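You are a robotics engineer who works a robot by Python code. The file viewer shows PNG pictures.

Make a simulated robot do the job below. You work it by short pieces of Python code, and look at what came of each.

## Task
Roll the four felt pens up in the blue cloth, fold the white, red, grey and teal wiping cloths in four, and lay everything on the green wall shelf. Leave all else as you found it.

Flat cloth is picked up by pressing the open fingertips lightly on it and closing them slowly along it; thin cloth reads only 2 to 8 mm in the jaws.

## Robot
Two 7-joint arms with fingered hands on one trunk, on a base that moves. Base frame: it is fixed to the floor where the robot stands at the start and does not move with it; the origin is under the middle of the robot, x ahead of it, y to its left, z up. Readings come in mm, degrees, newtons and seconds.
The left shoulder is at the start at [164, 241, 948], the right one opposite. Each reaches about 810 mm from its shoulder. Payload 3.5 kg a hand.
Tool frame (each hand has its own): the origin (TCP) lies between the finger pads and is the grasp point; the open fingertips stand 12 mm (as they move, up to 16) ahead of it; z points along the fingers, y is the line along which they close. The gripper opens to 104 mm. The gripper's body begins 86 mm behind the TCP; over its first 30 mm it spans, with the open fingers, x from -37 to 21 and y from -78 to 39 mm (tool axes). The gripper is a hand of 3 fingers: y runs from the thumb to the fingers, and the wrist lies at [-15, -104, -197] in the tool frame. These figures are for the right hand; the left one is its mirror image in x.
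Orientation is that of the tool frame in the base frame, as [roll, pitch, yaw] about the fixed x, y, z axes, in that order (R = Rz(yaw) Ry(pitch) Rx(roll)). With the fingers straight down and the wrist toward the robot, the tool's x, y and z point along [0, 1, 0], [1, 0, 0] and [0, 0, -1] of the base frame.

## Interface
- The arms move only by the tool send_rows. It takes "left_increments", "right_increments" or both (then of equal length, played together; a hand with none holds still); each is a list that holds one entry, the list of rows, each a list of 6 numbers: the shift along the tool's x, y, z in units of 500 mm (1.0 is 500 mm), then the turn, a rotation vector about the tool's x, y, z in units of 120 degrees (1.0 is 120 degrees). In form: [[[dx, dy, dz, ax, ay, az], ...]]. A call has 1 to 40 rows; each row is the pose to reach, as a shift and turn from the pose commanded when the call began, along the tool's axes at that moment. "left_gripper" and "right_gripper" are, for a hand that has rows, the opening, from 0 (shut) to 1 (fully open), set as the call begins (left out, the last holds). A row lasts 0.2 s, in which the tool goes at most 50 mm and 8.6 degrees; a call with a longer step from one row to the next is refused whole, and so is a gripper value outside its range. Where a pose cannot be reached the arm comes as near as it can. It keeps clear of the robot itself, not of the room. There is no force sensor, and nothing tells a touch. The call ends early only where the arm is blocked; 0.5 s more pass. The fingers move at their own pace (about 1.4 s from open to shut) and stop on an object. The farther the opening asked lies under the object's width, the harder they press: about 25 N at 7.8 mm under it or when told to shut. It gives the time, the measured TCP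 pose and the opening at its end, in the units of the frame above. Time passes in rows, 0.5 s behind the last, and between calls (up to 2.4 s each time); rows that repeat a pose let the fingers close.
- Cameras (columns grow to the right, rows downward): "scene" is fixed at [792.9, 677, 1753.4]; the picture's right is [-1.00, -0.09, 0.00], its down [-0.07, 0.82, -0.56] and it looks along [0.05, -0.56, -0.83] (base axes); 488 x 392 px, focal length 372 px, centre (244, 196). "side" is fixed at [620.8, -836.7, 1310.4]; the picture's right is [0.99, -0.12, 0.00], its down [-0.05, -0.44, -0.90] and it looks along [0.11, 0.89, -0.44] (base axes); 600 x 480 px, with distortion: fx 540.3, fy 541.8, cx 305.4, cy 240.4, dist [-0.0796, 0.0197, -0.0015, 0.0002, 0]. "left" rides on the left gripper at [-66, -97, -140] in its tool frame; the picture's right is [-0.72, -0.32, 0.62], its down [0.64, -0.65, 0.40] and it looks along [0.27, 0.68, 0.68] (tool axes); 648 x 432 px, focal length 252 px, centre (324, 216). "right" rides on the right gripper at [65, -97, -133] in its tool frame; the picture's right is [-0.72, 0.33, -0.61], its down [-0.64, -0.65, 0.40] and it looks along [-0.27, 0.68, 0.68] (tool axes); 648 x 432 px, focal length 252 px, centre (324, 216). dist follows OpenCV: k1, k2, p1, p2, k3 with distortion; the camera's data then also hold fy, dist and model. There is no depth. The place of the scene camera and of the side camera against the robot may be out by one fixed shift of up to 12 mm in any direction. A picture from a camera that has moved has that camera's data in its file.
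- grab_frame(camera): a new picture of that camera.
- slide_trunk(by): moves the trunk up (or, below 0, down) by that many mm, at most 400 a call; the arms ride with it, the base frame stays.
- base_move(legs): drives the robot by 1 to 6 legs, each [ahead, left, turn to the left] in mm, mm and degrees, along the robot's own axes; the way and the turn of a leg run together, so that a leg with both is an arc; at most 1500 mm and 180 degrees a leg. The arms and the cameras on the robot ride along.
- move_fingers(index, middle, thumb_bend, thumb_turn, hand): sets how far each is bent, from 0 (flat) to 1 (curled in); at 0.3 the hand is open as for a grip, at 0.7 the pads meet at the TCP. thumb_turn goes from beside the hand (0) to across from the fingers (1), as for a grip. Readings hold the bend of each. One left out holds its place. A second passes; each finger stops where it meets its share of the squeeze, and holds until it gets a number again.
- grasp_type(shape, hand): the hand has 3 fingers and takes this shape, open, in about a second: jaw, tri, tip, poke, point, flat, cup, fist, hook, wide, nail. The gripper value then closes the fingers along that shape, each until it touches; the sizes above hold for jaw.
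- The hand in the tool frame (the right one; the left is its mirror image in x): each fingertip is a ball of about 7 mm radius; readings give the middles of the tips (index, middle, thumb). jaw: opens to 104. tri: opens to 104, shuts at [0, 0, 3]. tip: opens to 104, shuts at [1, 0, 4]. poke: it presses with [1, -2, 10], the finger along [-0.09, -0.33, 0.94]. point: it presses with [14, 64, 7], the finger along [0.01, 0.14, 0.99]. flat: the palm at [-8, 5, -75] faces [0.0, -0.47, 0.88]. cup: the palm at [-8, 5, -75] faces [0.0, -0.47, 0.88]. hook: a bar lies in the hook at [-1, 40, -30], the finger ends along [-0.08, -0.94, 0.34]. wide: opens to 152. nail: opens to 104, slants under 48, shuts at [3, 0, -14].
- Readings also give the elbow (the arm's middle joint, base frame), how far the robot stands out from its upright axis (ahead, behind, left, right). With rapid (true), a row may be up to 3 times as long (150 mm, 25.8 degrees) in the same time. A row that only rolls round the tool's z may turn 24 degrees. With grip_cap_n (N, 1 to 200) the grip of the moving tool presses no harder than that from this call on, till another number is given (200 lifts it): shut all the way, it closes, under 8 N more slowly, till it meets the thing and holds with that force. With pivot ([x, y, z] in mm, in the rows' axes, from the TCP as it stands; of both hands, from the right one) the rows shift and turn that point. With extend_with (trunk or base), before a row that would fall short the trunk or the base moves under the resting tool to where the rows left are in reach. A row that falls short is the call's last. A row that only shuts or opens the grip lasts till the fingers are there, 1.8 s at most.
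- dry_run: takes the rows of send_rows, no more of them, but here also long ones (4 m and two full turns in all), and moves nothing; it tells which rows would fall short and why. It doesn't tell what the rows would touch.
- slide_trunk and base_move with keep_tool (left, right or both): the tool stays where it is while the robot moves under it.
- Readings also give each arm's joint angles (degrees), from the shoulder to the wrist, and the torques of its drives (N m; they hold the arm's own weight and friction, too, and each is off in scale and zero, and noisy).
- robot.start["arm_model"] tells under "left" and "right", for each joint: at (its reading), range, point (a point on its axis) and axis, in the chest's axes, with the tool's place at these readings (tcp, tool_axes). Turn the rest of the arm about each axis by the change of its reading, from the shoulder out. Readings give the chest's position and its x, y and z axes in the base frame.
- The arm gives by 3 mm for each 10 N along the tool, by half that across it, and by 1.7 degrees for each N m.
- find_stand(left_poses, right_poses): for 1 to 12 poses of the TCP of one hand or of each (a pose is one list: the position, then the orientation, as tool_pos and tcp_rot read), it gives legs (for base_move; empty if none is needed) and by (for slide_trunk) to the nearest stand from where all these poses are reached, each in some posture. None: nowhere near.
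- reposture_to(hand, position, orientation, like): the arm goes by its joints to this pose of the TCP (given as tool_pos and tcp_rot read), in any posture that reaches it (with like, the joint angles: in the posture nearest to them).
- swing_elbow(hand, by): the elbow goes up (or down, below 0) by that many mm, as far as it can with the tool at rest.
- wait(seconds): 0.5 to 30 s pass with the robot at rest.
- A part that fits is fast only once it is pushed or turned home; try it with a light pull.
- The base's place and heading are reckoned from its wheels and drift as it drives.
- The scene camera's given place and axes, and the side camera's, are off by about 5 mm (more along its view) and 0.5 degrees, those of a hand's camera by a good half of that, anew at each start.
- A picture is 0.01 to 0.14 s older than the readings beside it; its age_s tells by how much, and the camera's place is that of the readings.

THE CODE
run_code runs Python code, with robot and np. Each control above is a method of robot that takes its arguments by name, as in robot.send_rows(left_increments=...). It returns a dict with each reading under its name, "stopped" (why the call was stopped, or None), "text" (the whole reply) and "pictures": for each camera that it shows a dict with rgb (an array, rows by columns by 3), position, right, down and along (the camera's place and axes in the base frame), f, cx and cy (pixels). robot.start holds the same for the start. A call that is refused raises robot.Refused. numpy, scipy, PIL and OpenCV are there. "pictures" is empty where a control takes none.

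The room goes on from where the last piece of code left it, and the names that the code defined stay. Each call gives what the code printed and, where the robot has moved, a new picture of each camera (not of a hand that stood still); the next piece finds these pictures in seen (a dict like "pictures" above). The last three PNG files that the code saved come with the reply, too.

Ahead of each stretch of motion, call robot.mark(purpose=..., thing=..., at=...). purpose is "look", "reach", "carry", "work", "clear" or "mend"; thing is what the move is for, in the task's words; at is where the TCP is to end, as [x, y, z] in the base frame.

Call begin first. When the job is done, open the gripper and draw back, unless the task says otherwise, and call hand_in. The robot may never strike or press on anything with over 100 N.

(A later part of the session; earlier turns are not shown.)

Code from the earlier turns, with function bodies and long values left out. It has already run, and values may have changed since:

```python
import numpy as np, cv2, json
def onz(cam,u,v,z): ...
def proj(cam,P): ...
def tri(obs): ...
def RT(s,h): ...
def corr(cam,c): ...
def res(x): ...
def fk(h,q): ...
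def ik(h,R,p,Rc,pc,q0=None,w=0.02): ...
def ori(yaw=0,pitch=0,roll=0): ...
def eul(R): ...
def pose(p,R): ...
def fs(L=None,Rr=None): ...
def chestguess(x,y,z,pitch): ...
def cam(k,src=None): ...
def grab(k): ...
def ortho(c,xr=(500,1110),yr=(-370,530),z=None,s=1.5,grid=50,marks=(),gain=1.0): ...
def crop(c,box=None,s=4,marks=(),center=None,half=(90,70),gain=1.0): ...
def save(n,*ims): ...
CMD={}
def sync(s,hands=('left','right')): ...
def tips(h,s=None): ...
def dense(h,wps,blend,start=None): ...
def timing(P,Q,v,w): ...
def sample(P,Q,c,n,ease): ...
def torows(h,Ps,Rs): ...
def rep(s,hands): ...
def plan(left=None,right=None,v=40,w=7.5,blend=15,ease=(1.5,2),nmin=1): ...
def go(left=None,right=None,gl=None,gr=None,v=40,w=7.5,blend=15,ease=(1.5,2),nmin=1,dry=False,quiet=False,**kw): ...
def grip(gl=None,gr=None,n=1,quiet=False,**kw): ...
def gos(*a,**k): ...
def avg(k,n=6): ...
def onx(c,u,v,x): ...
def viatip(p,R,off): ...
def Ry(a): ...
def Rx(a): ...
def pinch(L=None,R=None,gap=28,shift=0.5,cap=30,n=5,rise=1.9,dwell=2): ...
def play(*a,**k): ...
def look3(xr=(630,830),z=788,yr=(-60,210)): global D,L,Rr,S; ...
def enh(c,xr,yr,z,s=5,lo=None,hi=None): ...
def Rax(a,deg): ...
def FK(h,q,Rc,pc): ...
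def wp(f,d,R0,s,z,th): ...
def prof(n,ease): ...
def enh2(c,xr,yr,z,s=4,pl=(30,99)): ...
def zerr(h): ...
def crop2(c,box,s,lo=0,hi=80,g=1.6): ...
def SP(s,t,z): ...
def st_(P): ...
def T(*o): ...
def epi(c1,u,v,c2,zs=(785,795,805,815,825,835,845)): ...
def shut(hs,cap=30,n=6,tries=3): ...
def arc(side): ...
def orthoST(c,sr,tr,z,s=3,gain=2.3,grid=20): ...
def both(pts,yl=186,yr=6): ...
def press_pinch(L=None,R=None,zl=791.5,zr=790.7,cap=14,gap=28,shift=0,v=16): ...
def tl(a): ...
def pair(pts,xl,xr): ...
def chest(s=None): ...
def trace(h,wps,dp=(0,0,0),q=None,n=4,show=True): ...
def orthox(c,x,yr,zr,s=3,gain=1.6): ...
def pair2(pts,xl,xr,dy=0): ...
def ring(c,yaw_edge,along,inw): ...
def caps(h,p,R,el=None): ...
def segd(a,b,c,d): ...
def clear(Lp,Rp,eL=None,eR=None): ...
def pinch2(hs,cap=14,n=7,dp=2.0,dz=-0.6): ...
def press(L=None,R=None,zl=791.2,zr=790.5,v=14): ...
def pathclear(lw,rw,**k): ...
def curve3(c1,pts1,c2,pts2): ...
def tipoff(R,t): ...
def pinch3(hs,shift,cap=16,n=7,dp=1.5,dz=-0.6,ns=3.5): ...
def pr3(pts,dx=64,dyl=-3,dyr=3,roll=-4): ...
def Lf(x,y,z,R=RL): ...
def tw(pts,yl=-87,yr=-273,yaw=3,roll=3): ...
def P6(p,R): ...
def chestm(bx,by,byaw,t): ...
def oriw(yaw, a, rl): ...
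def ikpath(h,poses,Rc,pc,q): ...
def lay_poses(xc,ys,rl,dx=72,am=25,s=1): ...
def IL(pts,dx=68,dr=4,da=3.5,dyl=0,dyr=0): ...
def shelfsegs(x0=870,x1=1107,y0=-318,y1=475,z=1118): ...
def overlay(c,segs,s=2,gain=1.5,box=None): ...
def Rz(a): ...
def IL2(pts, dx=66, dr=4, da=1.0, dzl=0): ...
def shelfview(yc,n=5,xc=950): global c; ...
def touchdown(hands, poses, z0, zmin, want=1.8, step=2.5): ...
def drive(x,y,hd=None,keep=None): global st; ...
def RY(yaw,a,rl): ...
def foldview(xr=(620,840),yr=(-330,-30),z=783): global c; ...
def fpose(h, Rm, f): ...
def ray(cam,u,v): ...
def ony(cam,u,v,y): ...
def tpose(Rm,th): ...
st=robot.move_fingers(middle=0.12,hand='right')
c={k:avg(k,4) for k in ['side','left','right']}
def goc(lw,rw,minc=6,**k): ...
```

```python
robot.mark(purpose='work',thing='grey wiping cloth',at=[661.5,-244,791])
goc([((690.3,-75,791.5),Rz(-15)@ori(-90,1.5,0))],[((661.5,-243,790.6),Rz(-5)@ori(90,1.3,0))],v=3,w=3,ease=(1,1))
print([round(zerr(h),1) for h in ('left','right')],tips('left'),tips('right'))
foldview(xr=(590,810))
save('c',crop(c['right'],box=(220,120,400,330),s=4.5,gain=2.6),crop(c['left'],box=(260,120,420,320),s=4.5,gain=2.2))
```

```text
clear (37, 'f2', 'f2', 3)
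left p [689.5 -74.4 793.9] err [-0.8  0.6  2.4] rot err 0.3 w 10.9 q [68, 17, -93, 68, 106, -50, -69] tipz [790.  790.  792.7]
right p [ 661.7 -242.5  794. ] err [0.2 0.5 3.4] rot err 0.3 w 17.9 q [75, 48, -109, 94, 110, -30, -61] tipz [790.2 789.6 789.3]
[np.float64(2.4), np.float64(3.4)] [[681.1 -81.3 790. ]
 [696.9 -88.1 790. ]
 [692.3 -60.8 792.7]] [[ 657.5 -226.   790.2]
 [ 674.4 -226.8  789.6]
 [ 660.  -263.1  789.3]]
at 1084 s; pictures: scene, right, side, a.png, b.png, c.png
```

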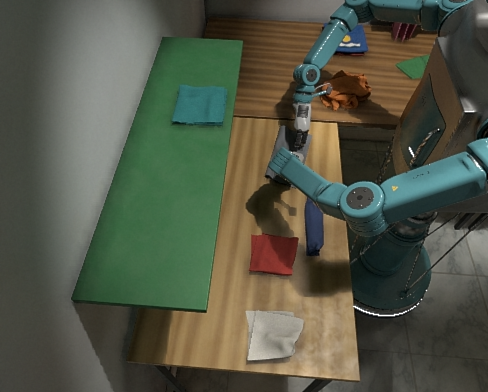

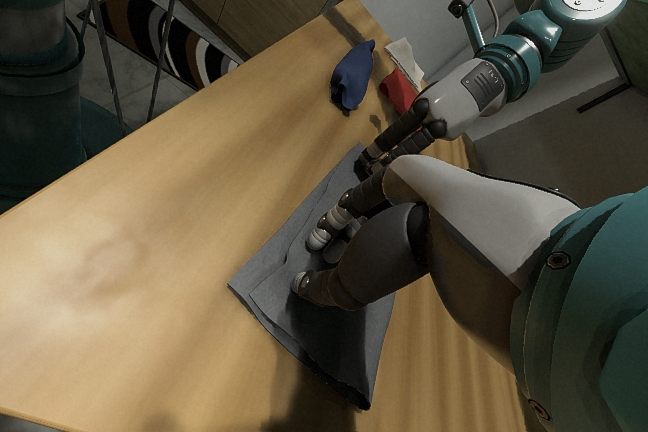

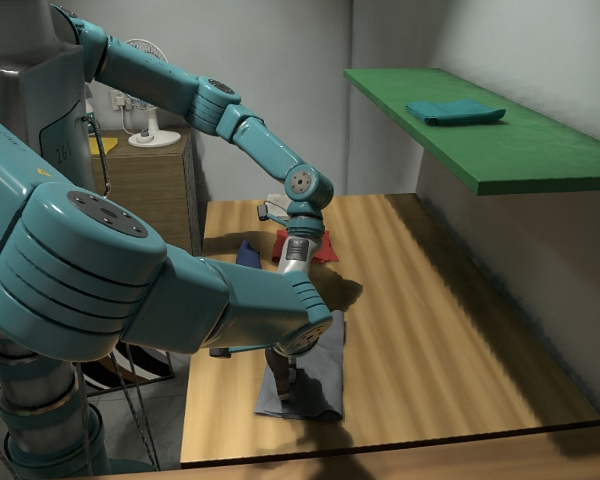

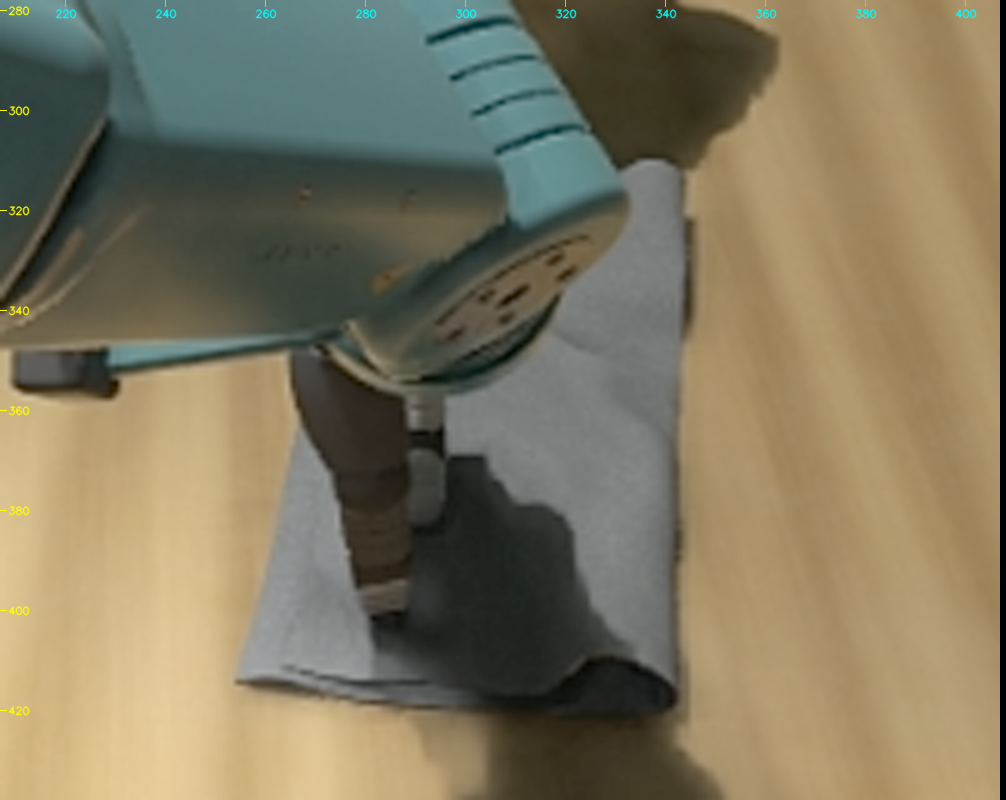

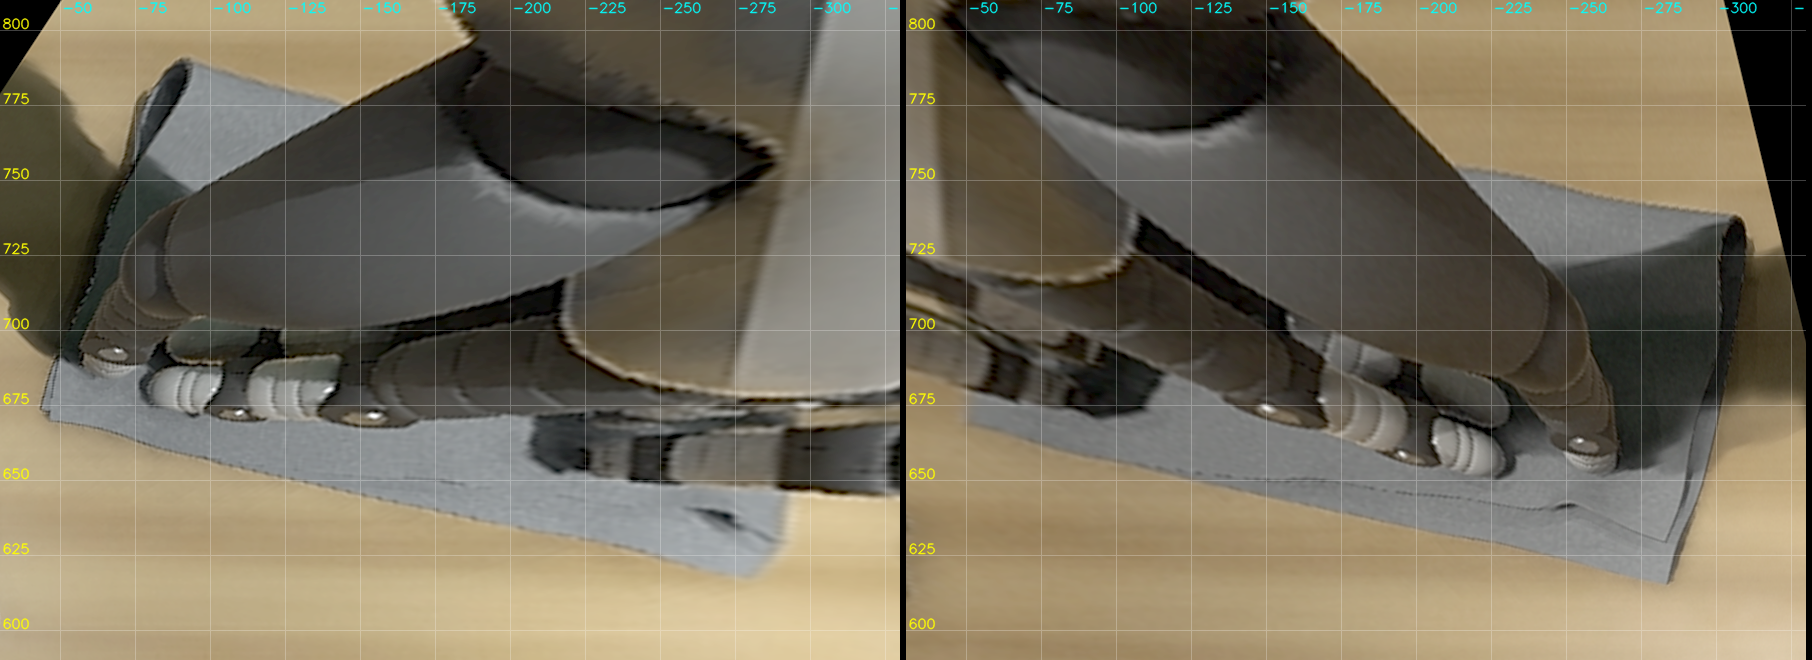

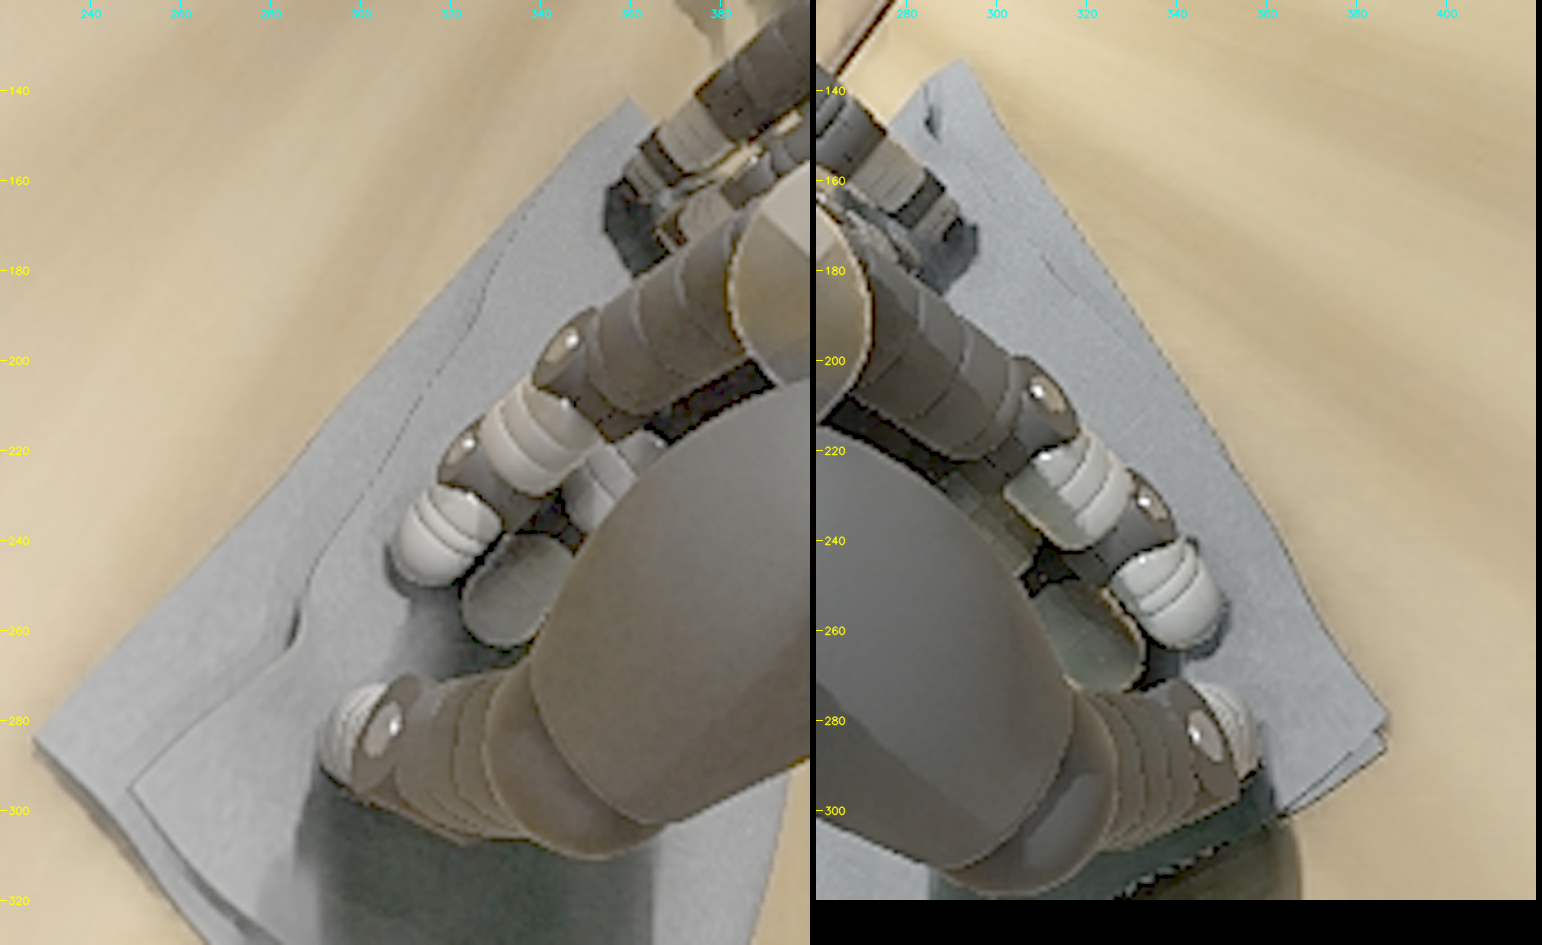

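```python
goc([((689.5,-78,791.5),Rz(-15)@ori(-90,1.5,0))],[((663.2,-235.5,790.8),Rz(-5)@ori(90,1.3,0))],v=3,w=3,ease=(1,1))
print([round(zerr(h),1) for h in ('left','right')],tips('left'),tips('right'))
foldview(xr=(590,810))
save('c',crop(c['right'],box=(220,120,400,330),s=4.5,gain=2.6),crop(c['left'],box=(260,120,420,320),s=4.5,gain=2.2))
```

```text
clear (26, 'f2', 'f2', 4)
left p [689.6 -76.6 793.8] err [0.1 1.4 2.3] rot err 0.3 w 10.9 q [68, 17, -93, 68, 106, -50, -69] tipz [790.1 789.9 792.6]
right p [ 663.5 -235.1  793.8] err [0.3 0.4 3. ] rot err 0.2 w 16.5 q [76, 47, -109, 94, 110, -30, -60] tipz [791.  789.4 789.4]
[np.float64(2.3), np.float64(3.0)] [[682.  -83.1 790.1]
 [697.  -90.3 789.9]
 [692.4 -63.  792.6]] [[ 658.5 -219.3  791. ]
 [ 676.2 -219.4  789.4]
 [ 661.6 -252.5  789.4]]
at 1086 s; pictures: scene, right, side, a.png, b.png, c.png
```

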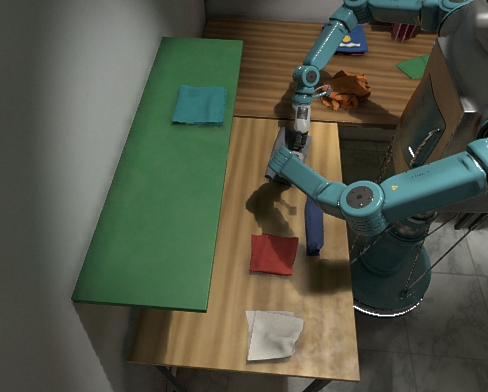

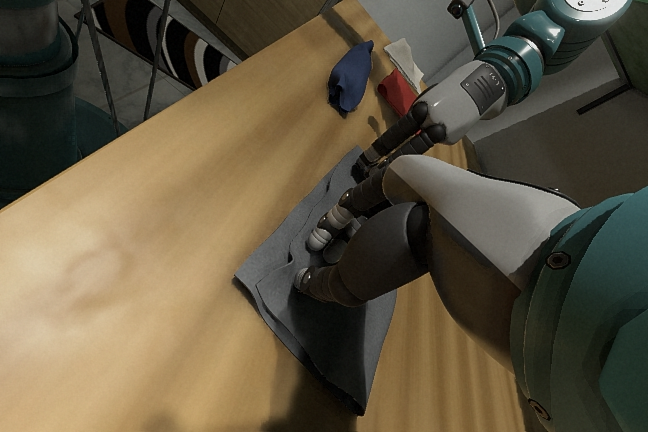

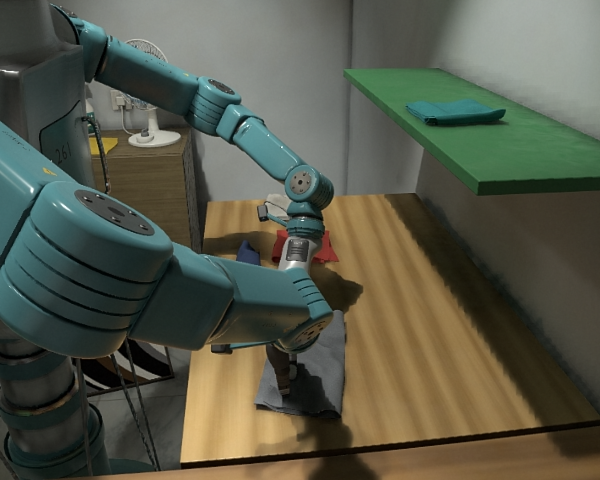

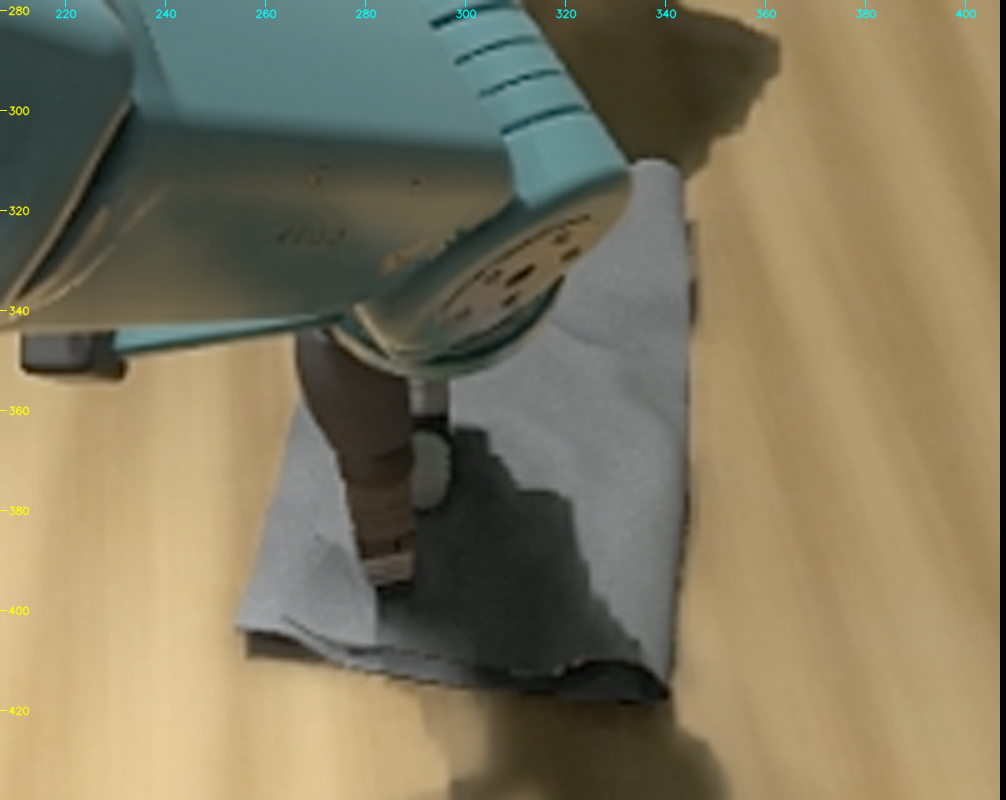

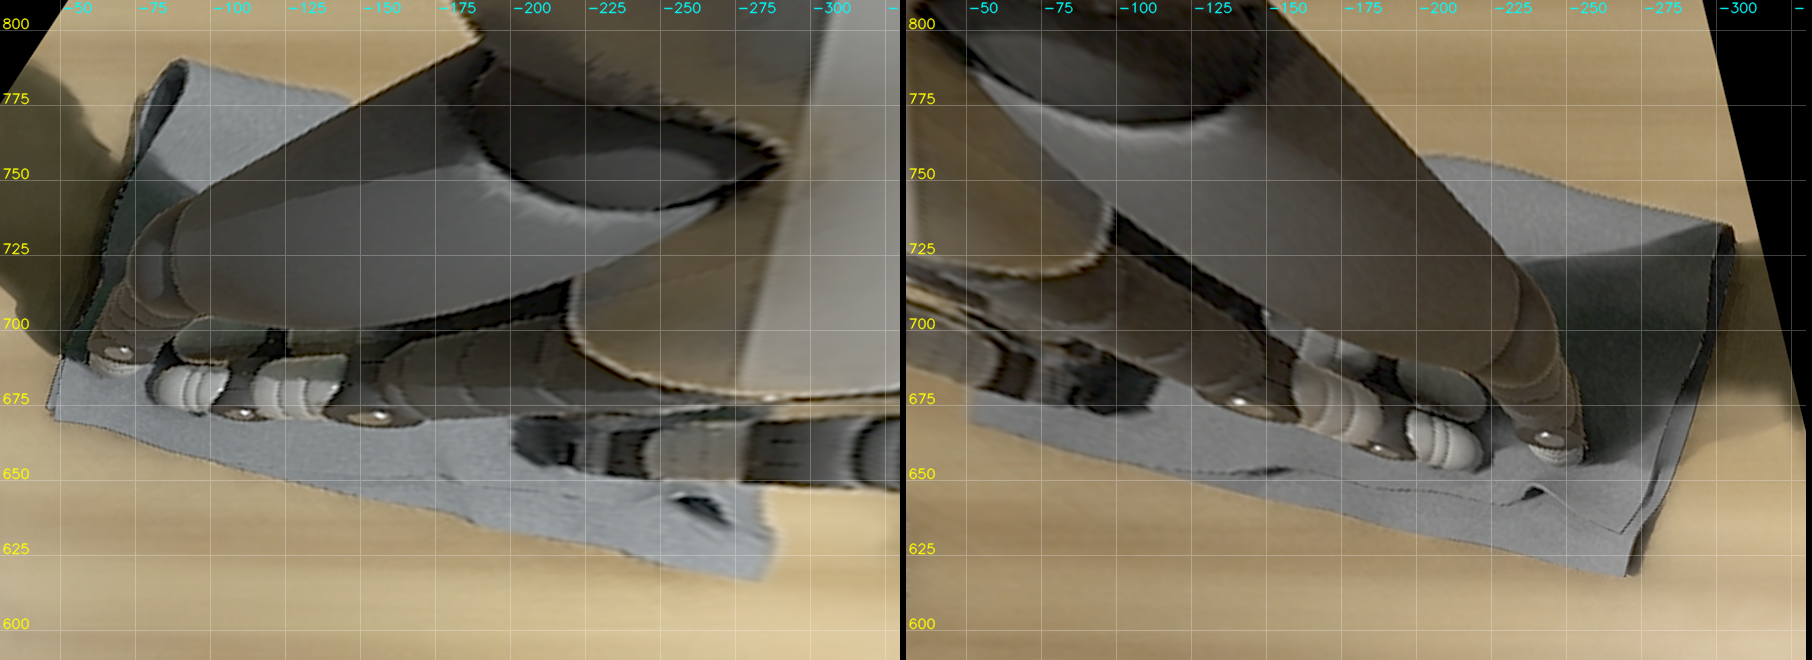

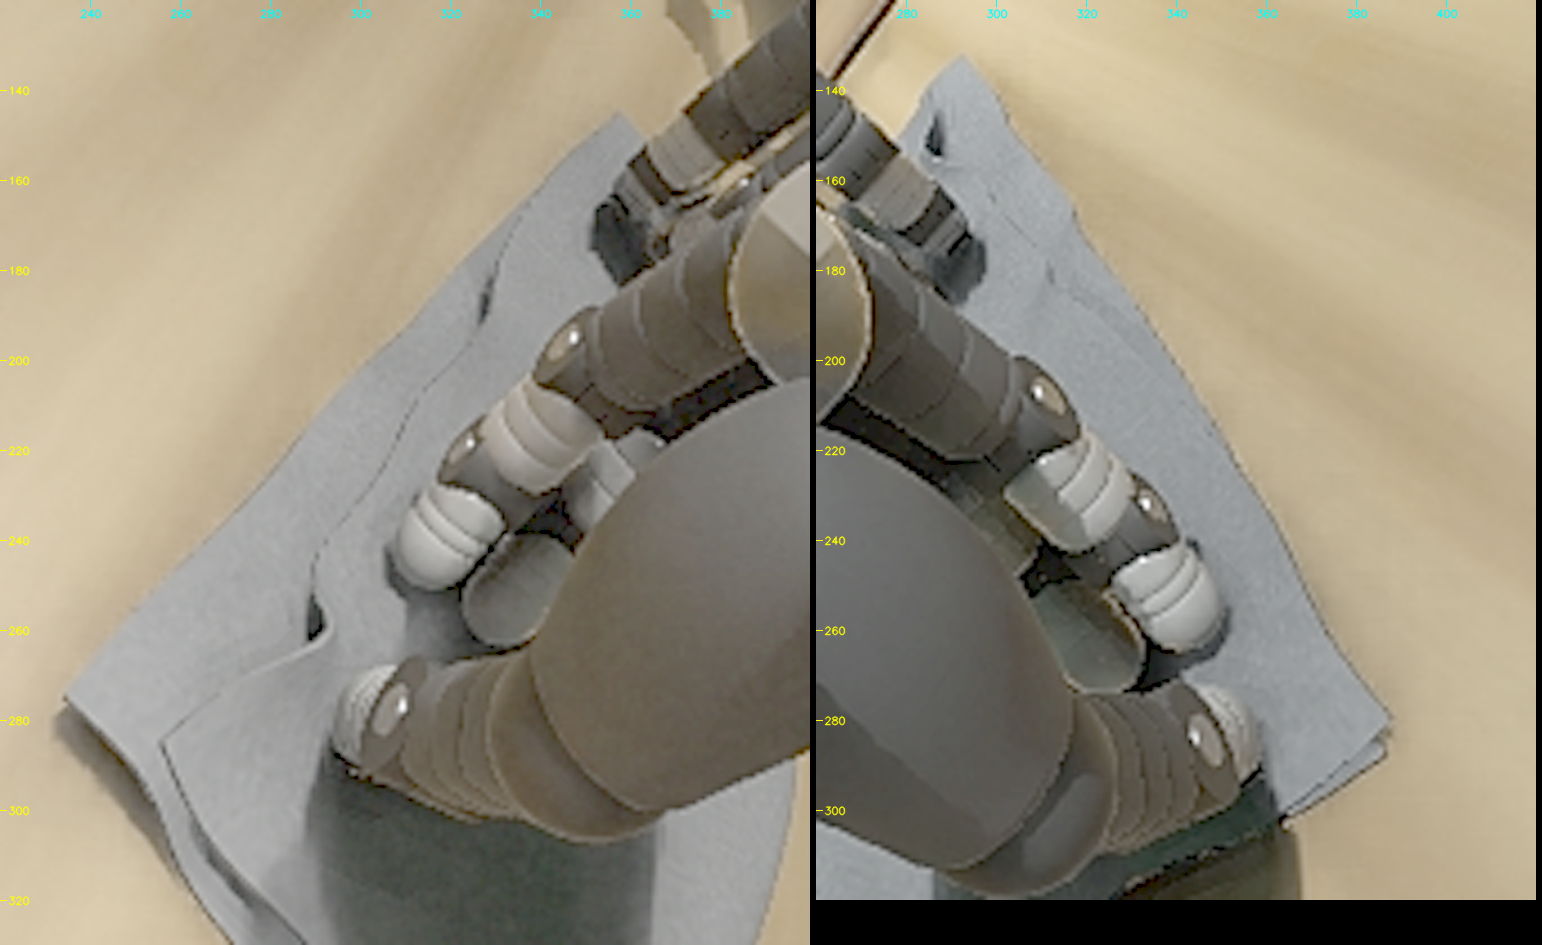

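```python
robot.mark(purpose='reach',thing='grey wiping cloth',at=[734.5,-185,826])
RL=Rz(-13)@ori(-90,1,0);RR=Rz(-23)@ori(90,1,-3)
pl=CMD['left'][1];pr=CMD['right'][1]
lw=[((pl[0],pl[1],812),CMD['left'][0]),((742,-110,828),RL),((742,-170,828),RL),((734.5,-185,824),RL)]
rw=[((pr[0],pr[1],812),CMD['right'][0]),((645,-228,828),RR),((648,-185,828),RR),((656,-167,824),RR)]
goc(lw,rw,gl=38,gr=38,v=16,w=6,blend=10)
foldview(xr=(590,810))
```

```text
clear (20, 'back', 'back', 5)
left p [ 734.1 -185.5  824.4] err [-0.4 -0.5  0.4] rot err 0.3 w 35.8 q [71, -9, -88, 34, 109, -57, -74] tipz [820.9 820.8 820.7]
right p [ 655.2 -166.3  824.3] err [-0.8  0.7  0.3] rot err 0.2 w 38.1 q [77, 43, -109, 110, 49, -29, 18] tipz [820.6 821.6 820.4]
at 1089 s; pictures: scene, right, left, side, a.png, b.png
```

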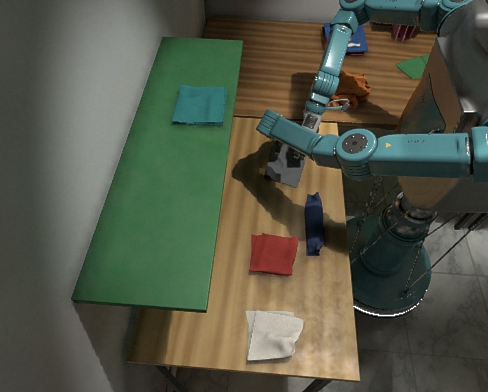

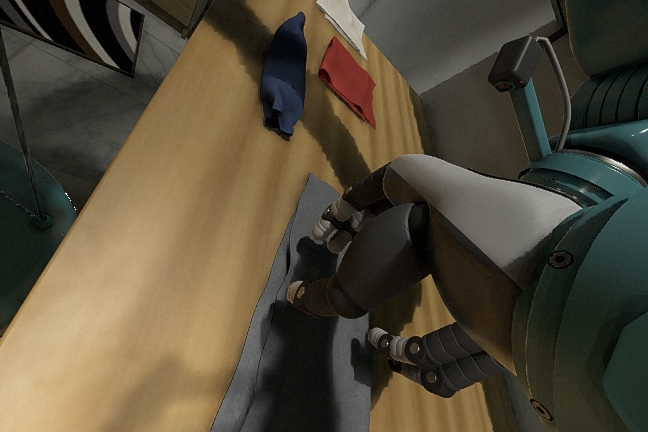

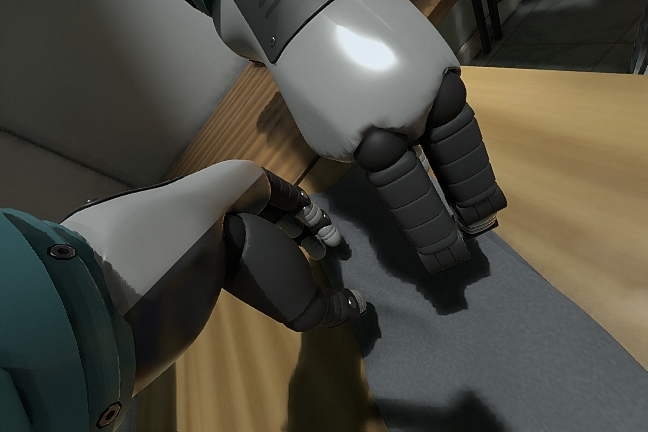

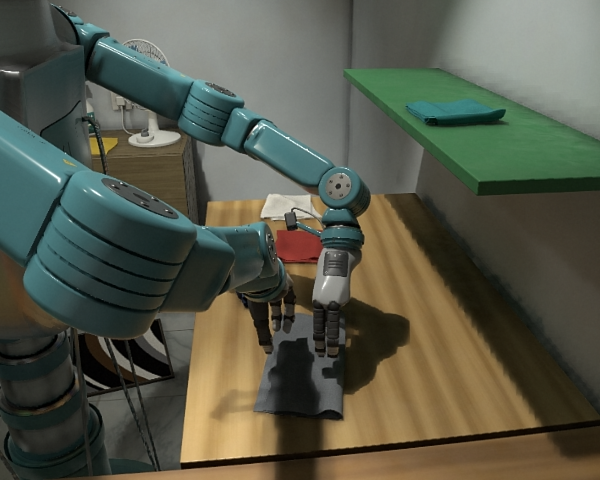

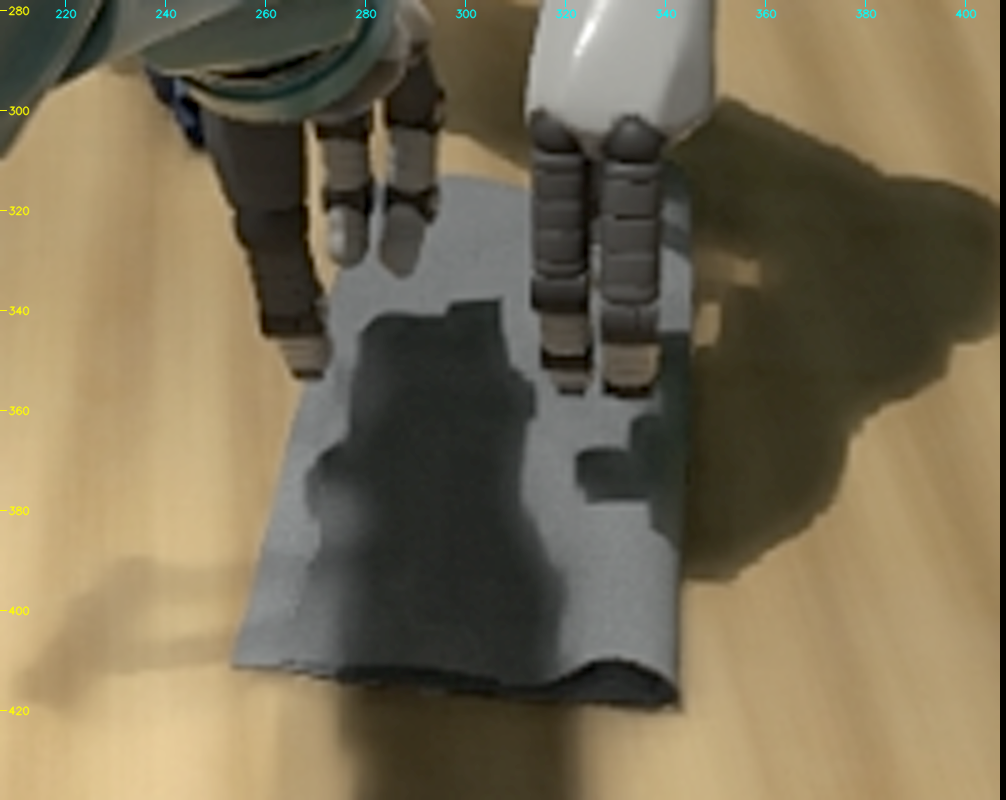

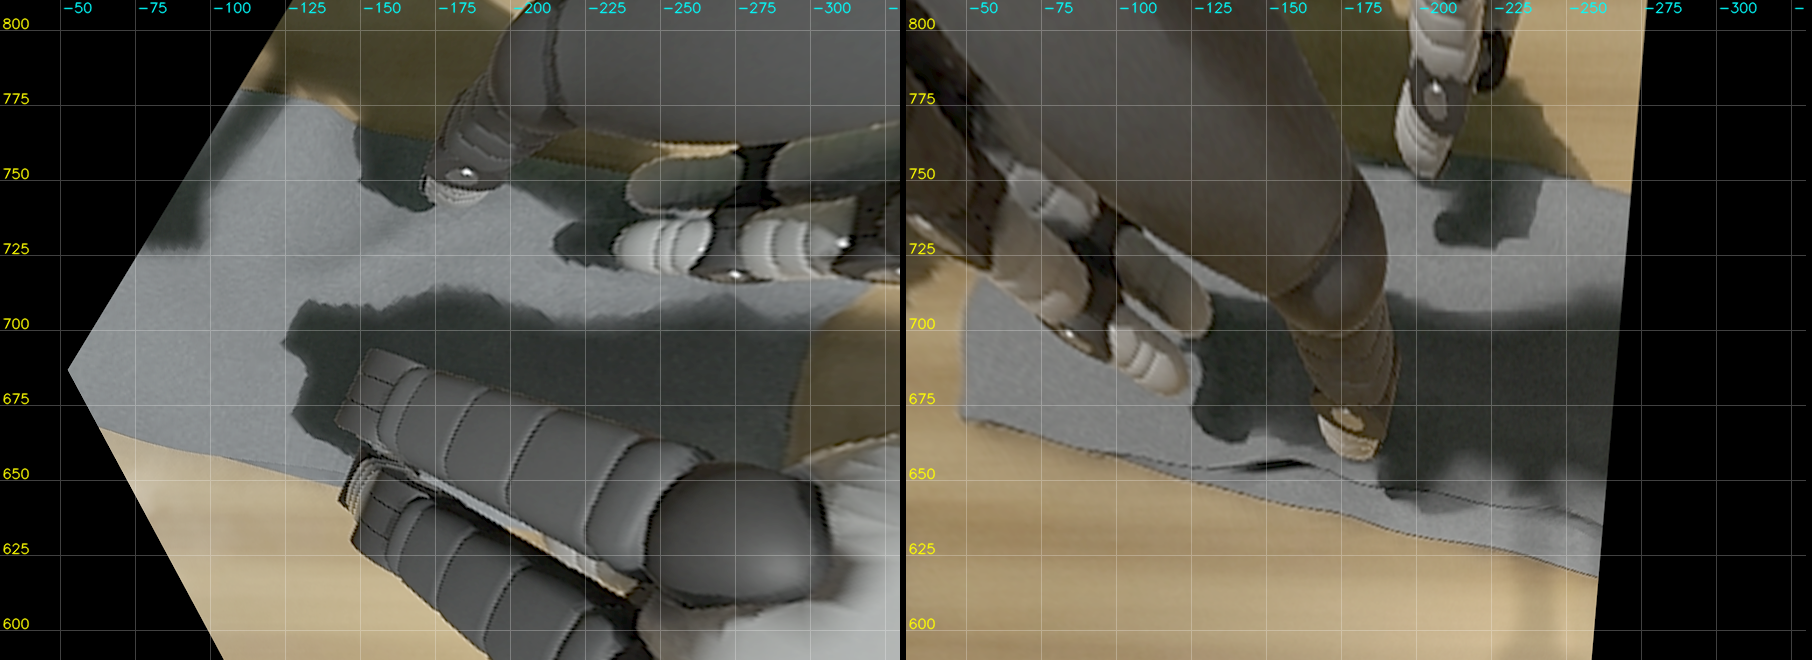

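```python
robot.mark(purpose='work',thing='grey wiping cloth',at=[734.5,-186,791])
RR=Rz(-23)@ori(90,1.8,-3)
hs=press(((734.5,-186),RL),((652,-163.5),RR),zl=791.3,zr=790.3)
print(tips('left'),tips('right'))
tr={h:(np.array([CMD[h][1]]*3),np.array([CMD[h][0]]*3)) for h in hs}
play(tr,{h:10 for h in hs},quiet=True,grip_cap_n=16)
print([(st[h+'_gripper_width'],round(zerr(h),1)) for h in hs],tips('left'),tips('right'))
c={k:avg(k,4) for k in ['side','left','right']}
save('c',crop(c['right'],box=(220,140,400,400),s=3.6,gain=2.8),crop(c['left'],box=(300,150,648,432),s=3,gain=2.2))
save('a',crop(c['side'],center=(690,-200,805),half=(80,70),s=6,gain=1.5))
```

```text
above [np.float64(0.2), np.float64(0.7)] [35.8, 38.1]
press [np.float64(2.4), np.float64(3.1)]
[[ 721.8 -210.8  790.1]
 [ 737.9 -213.8  790.1]
 [ 739.5 -160.2  790. ]] [[ 655.9 -135.8  789.9]
 [ 672.7 -142.4  791.1]
 [ 641.3 -187.5  789.3]]
[(14.0, np.float64(1.1)), (12.9, np.float64(0.7))] [[ 725.3 -194.2  790.5]
 [ 740.6 -197.1  790.6]
 [ 732.3 -180.8  792.2]] [[ 649.5 -155.   789.7]
 [ 663.9 -159.6  790.8]
 [ 650.1 -164.9  793.9]]
at 1092 s; pictures: scene, right, left, side, c.png, a.png
```

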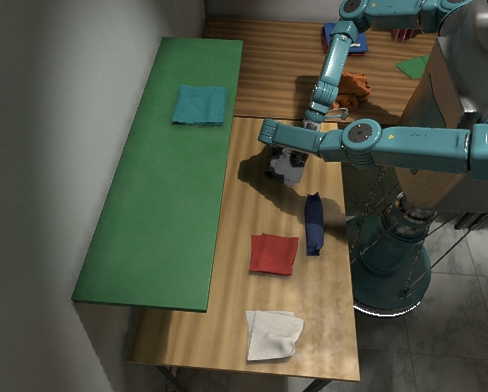

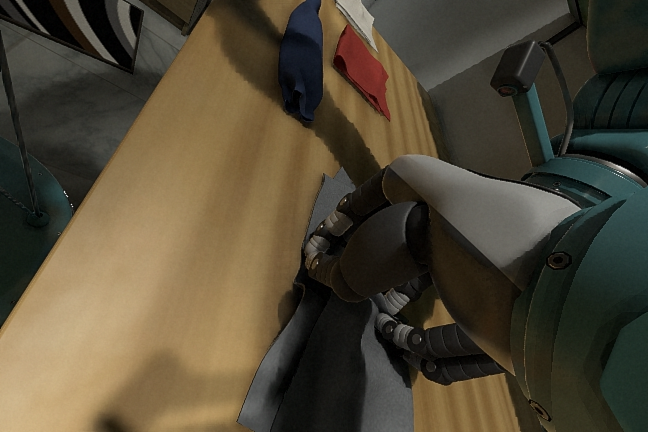

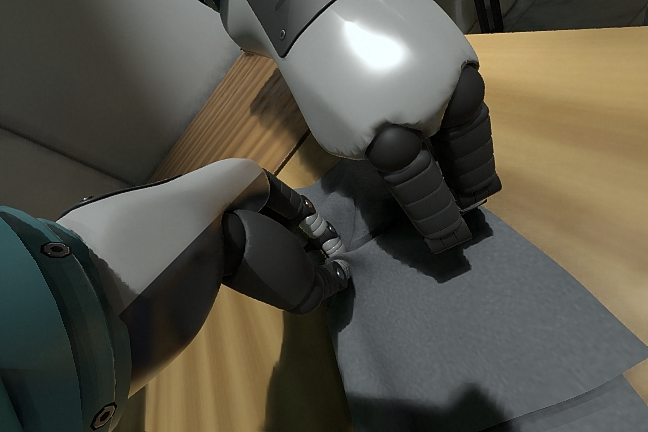

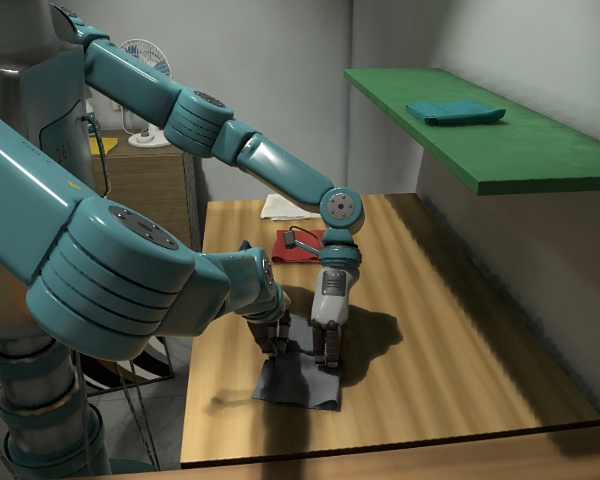

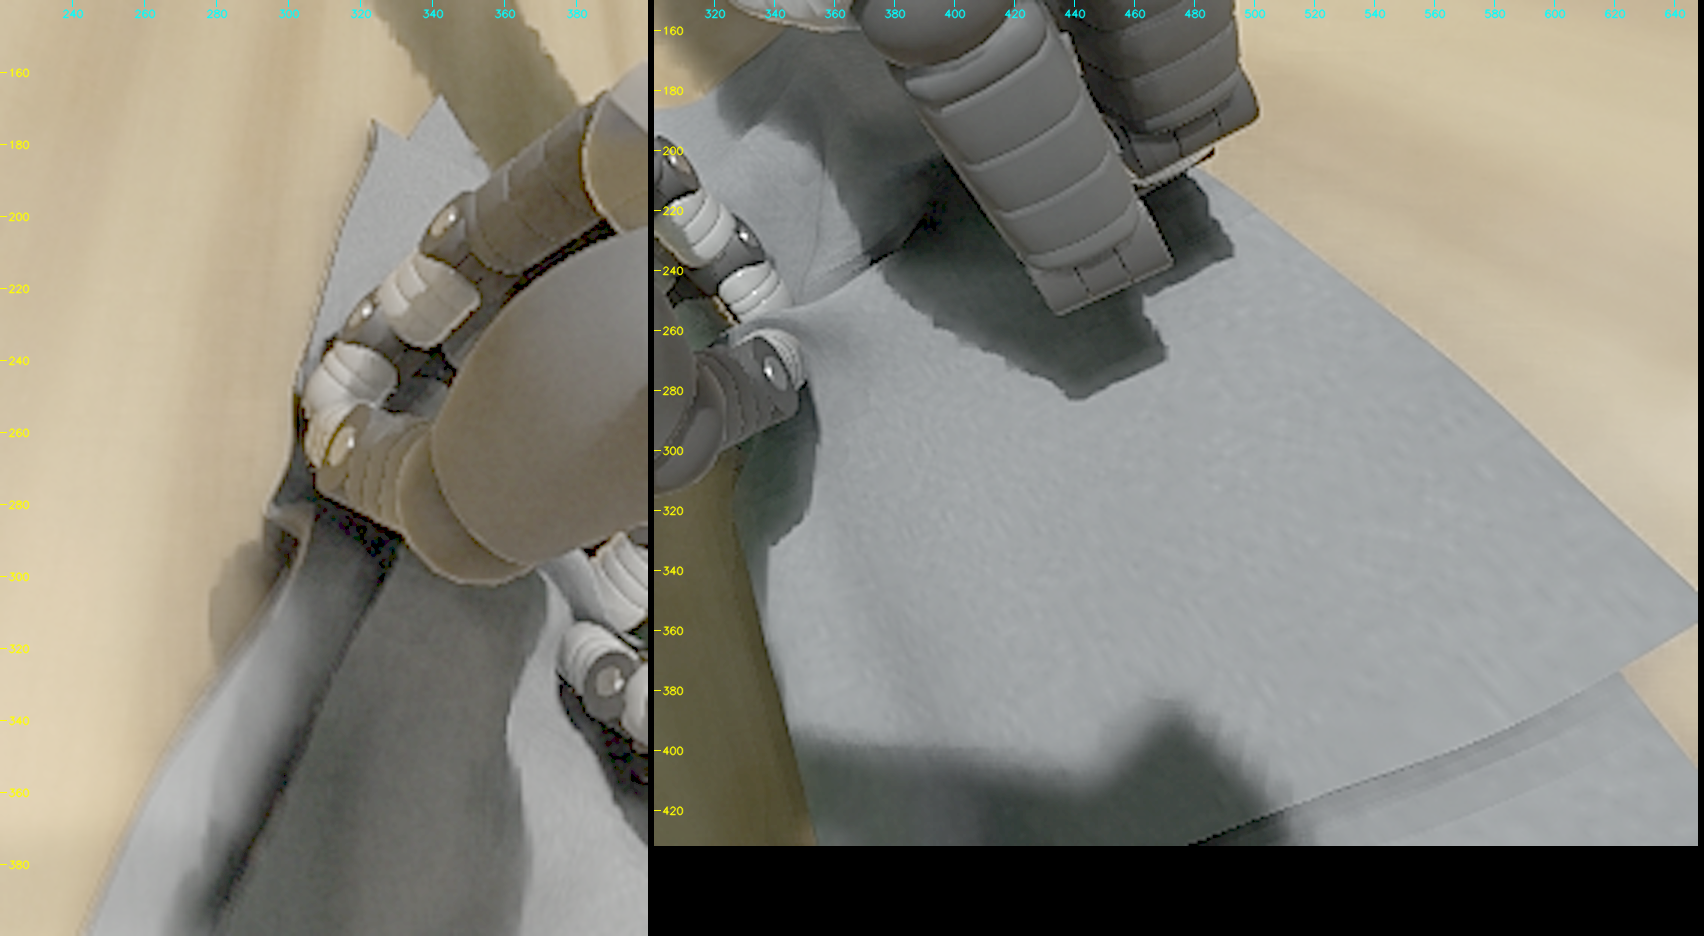

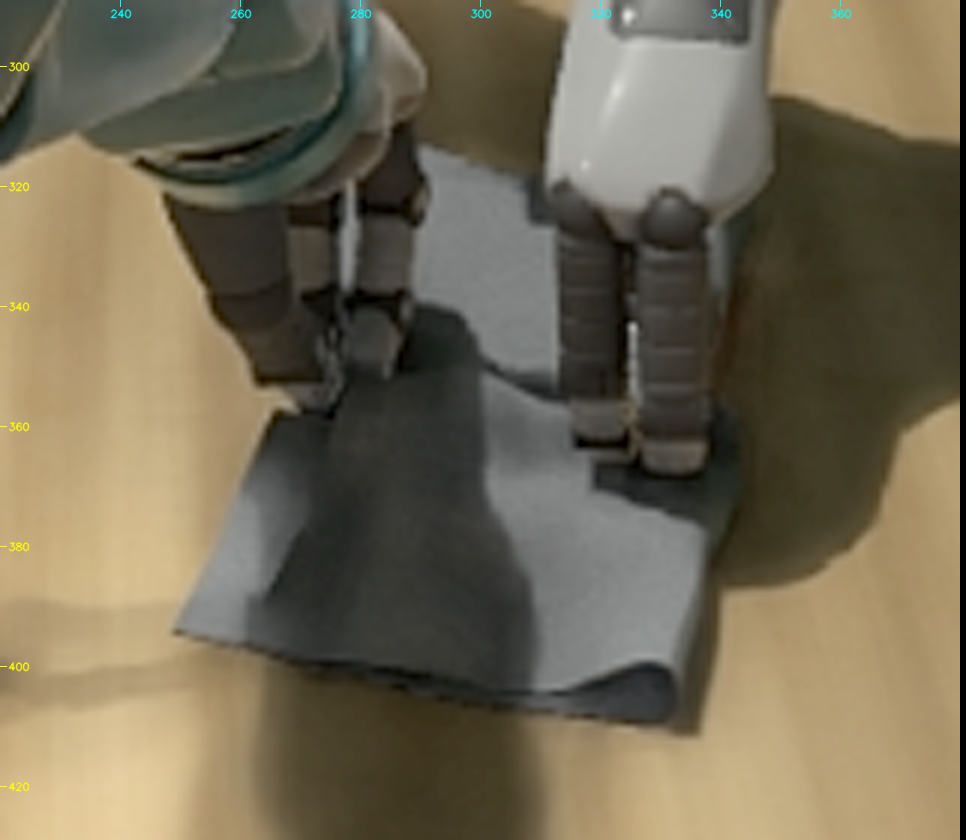

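```python
print(st['left_fingertips'],st['right_fingertips'],st['left_bend'],st['right_bend'])
c={k:avg(k,5) for k in ['side','left','right','scene']}
save('b',ortho(c['left'],(590,810),(-330,-30),z=783,s=3,gain=1.9,grid=25),ortho(c['right'],(590,810),(-330,-30),z=783,s=3,gain=2.2,grid=25))
save('c',crop(c['right'],box=(260,210,360,340),s=7,gain=3),crop(c['side'],center=(660,-170,795),half=(30,28),s=15,gain=1.9))
```

```text
[[-5.2, 10.0, 2.1], [10.3, 9.4, 2.0], [-1.4, -4.6, 0.1]] [[5.0, 6.2, 1.2], [-10.1, 7.6, 1.0], [0.4, -2.5, -3.0]] [0.7, 0.7, 0.65, 1.0] [0.71, 0.71, 0.78, 1.0]
at 1092 s; pictures: b.png, c.png
```

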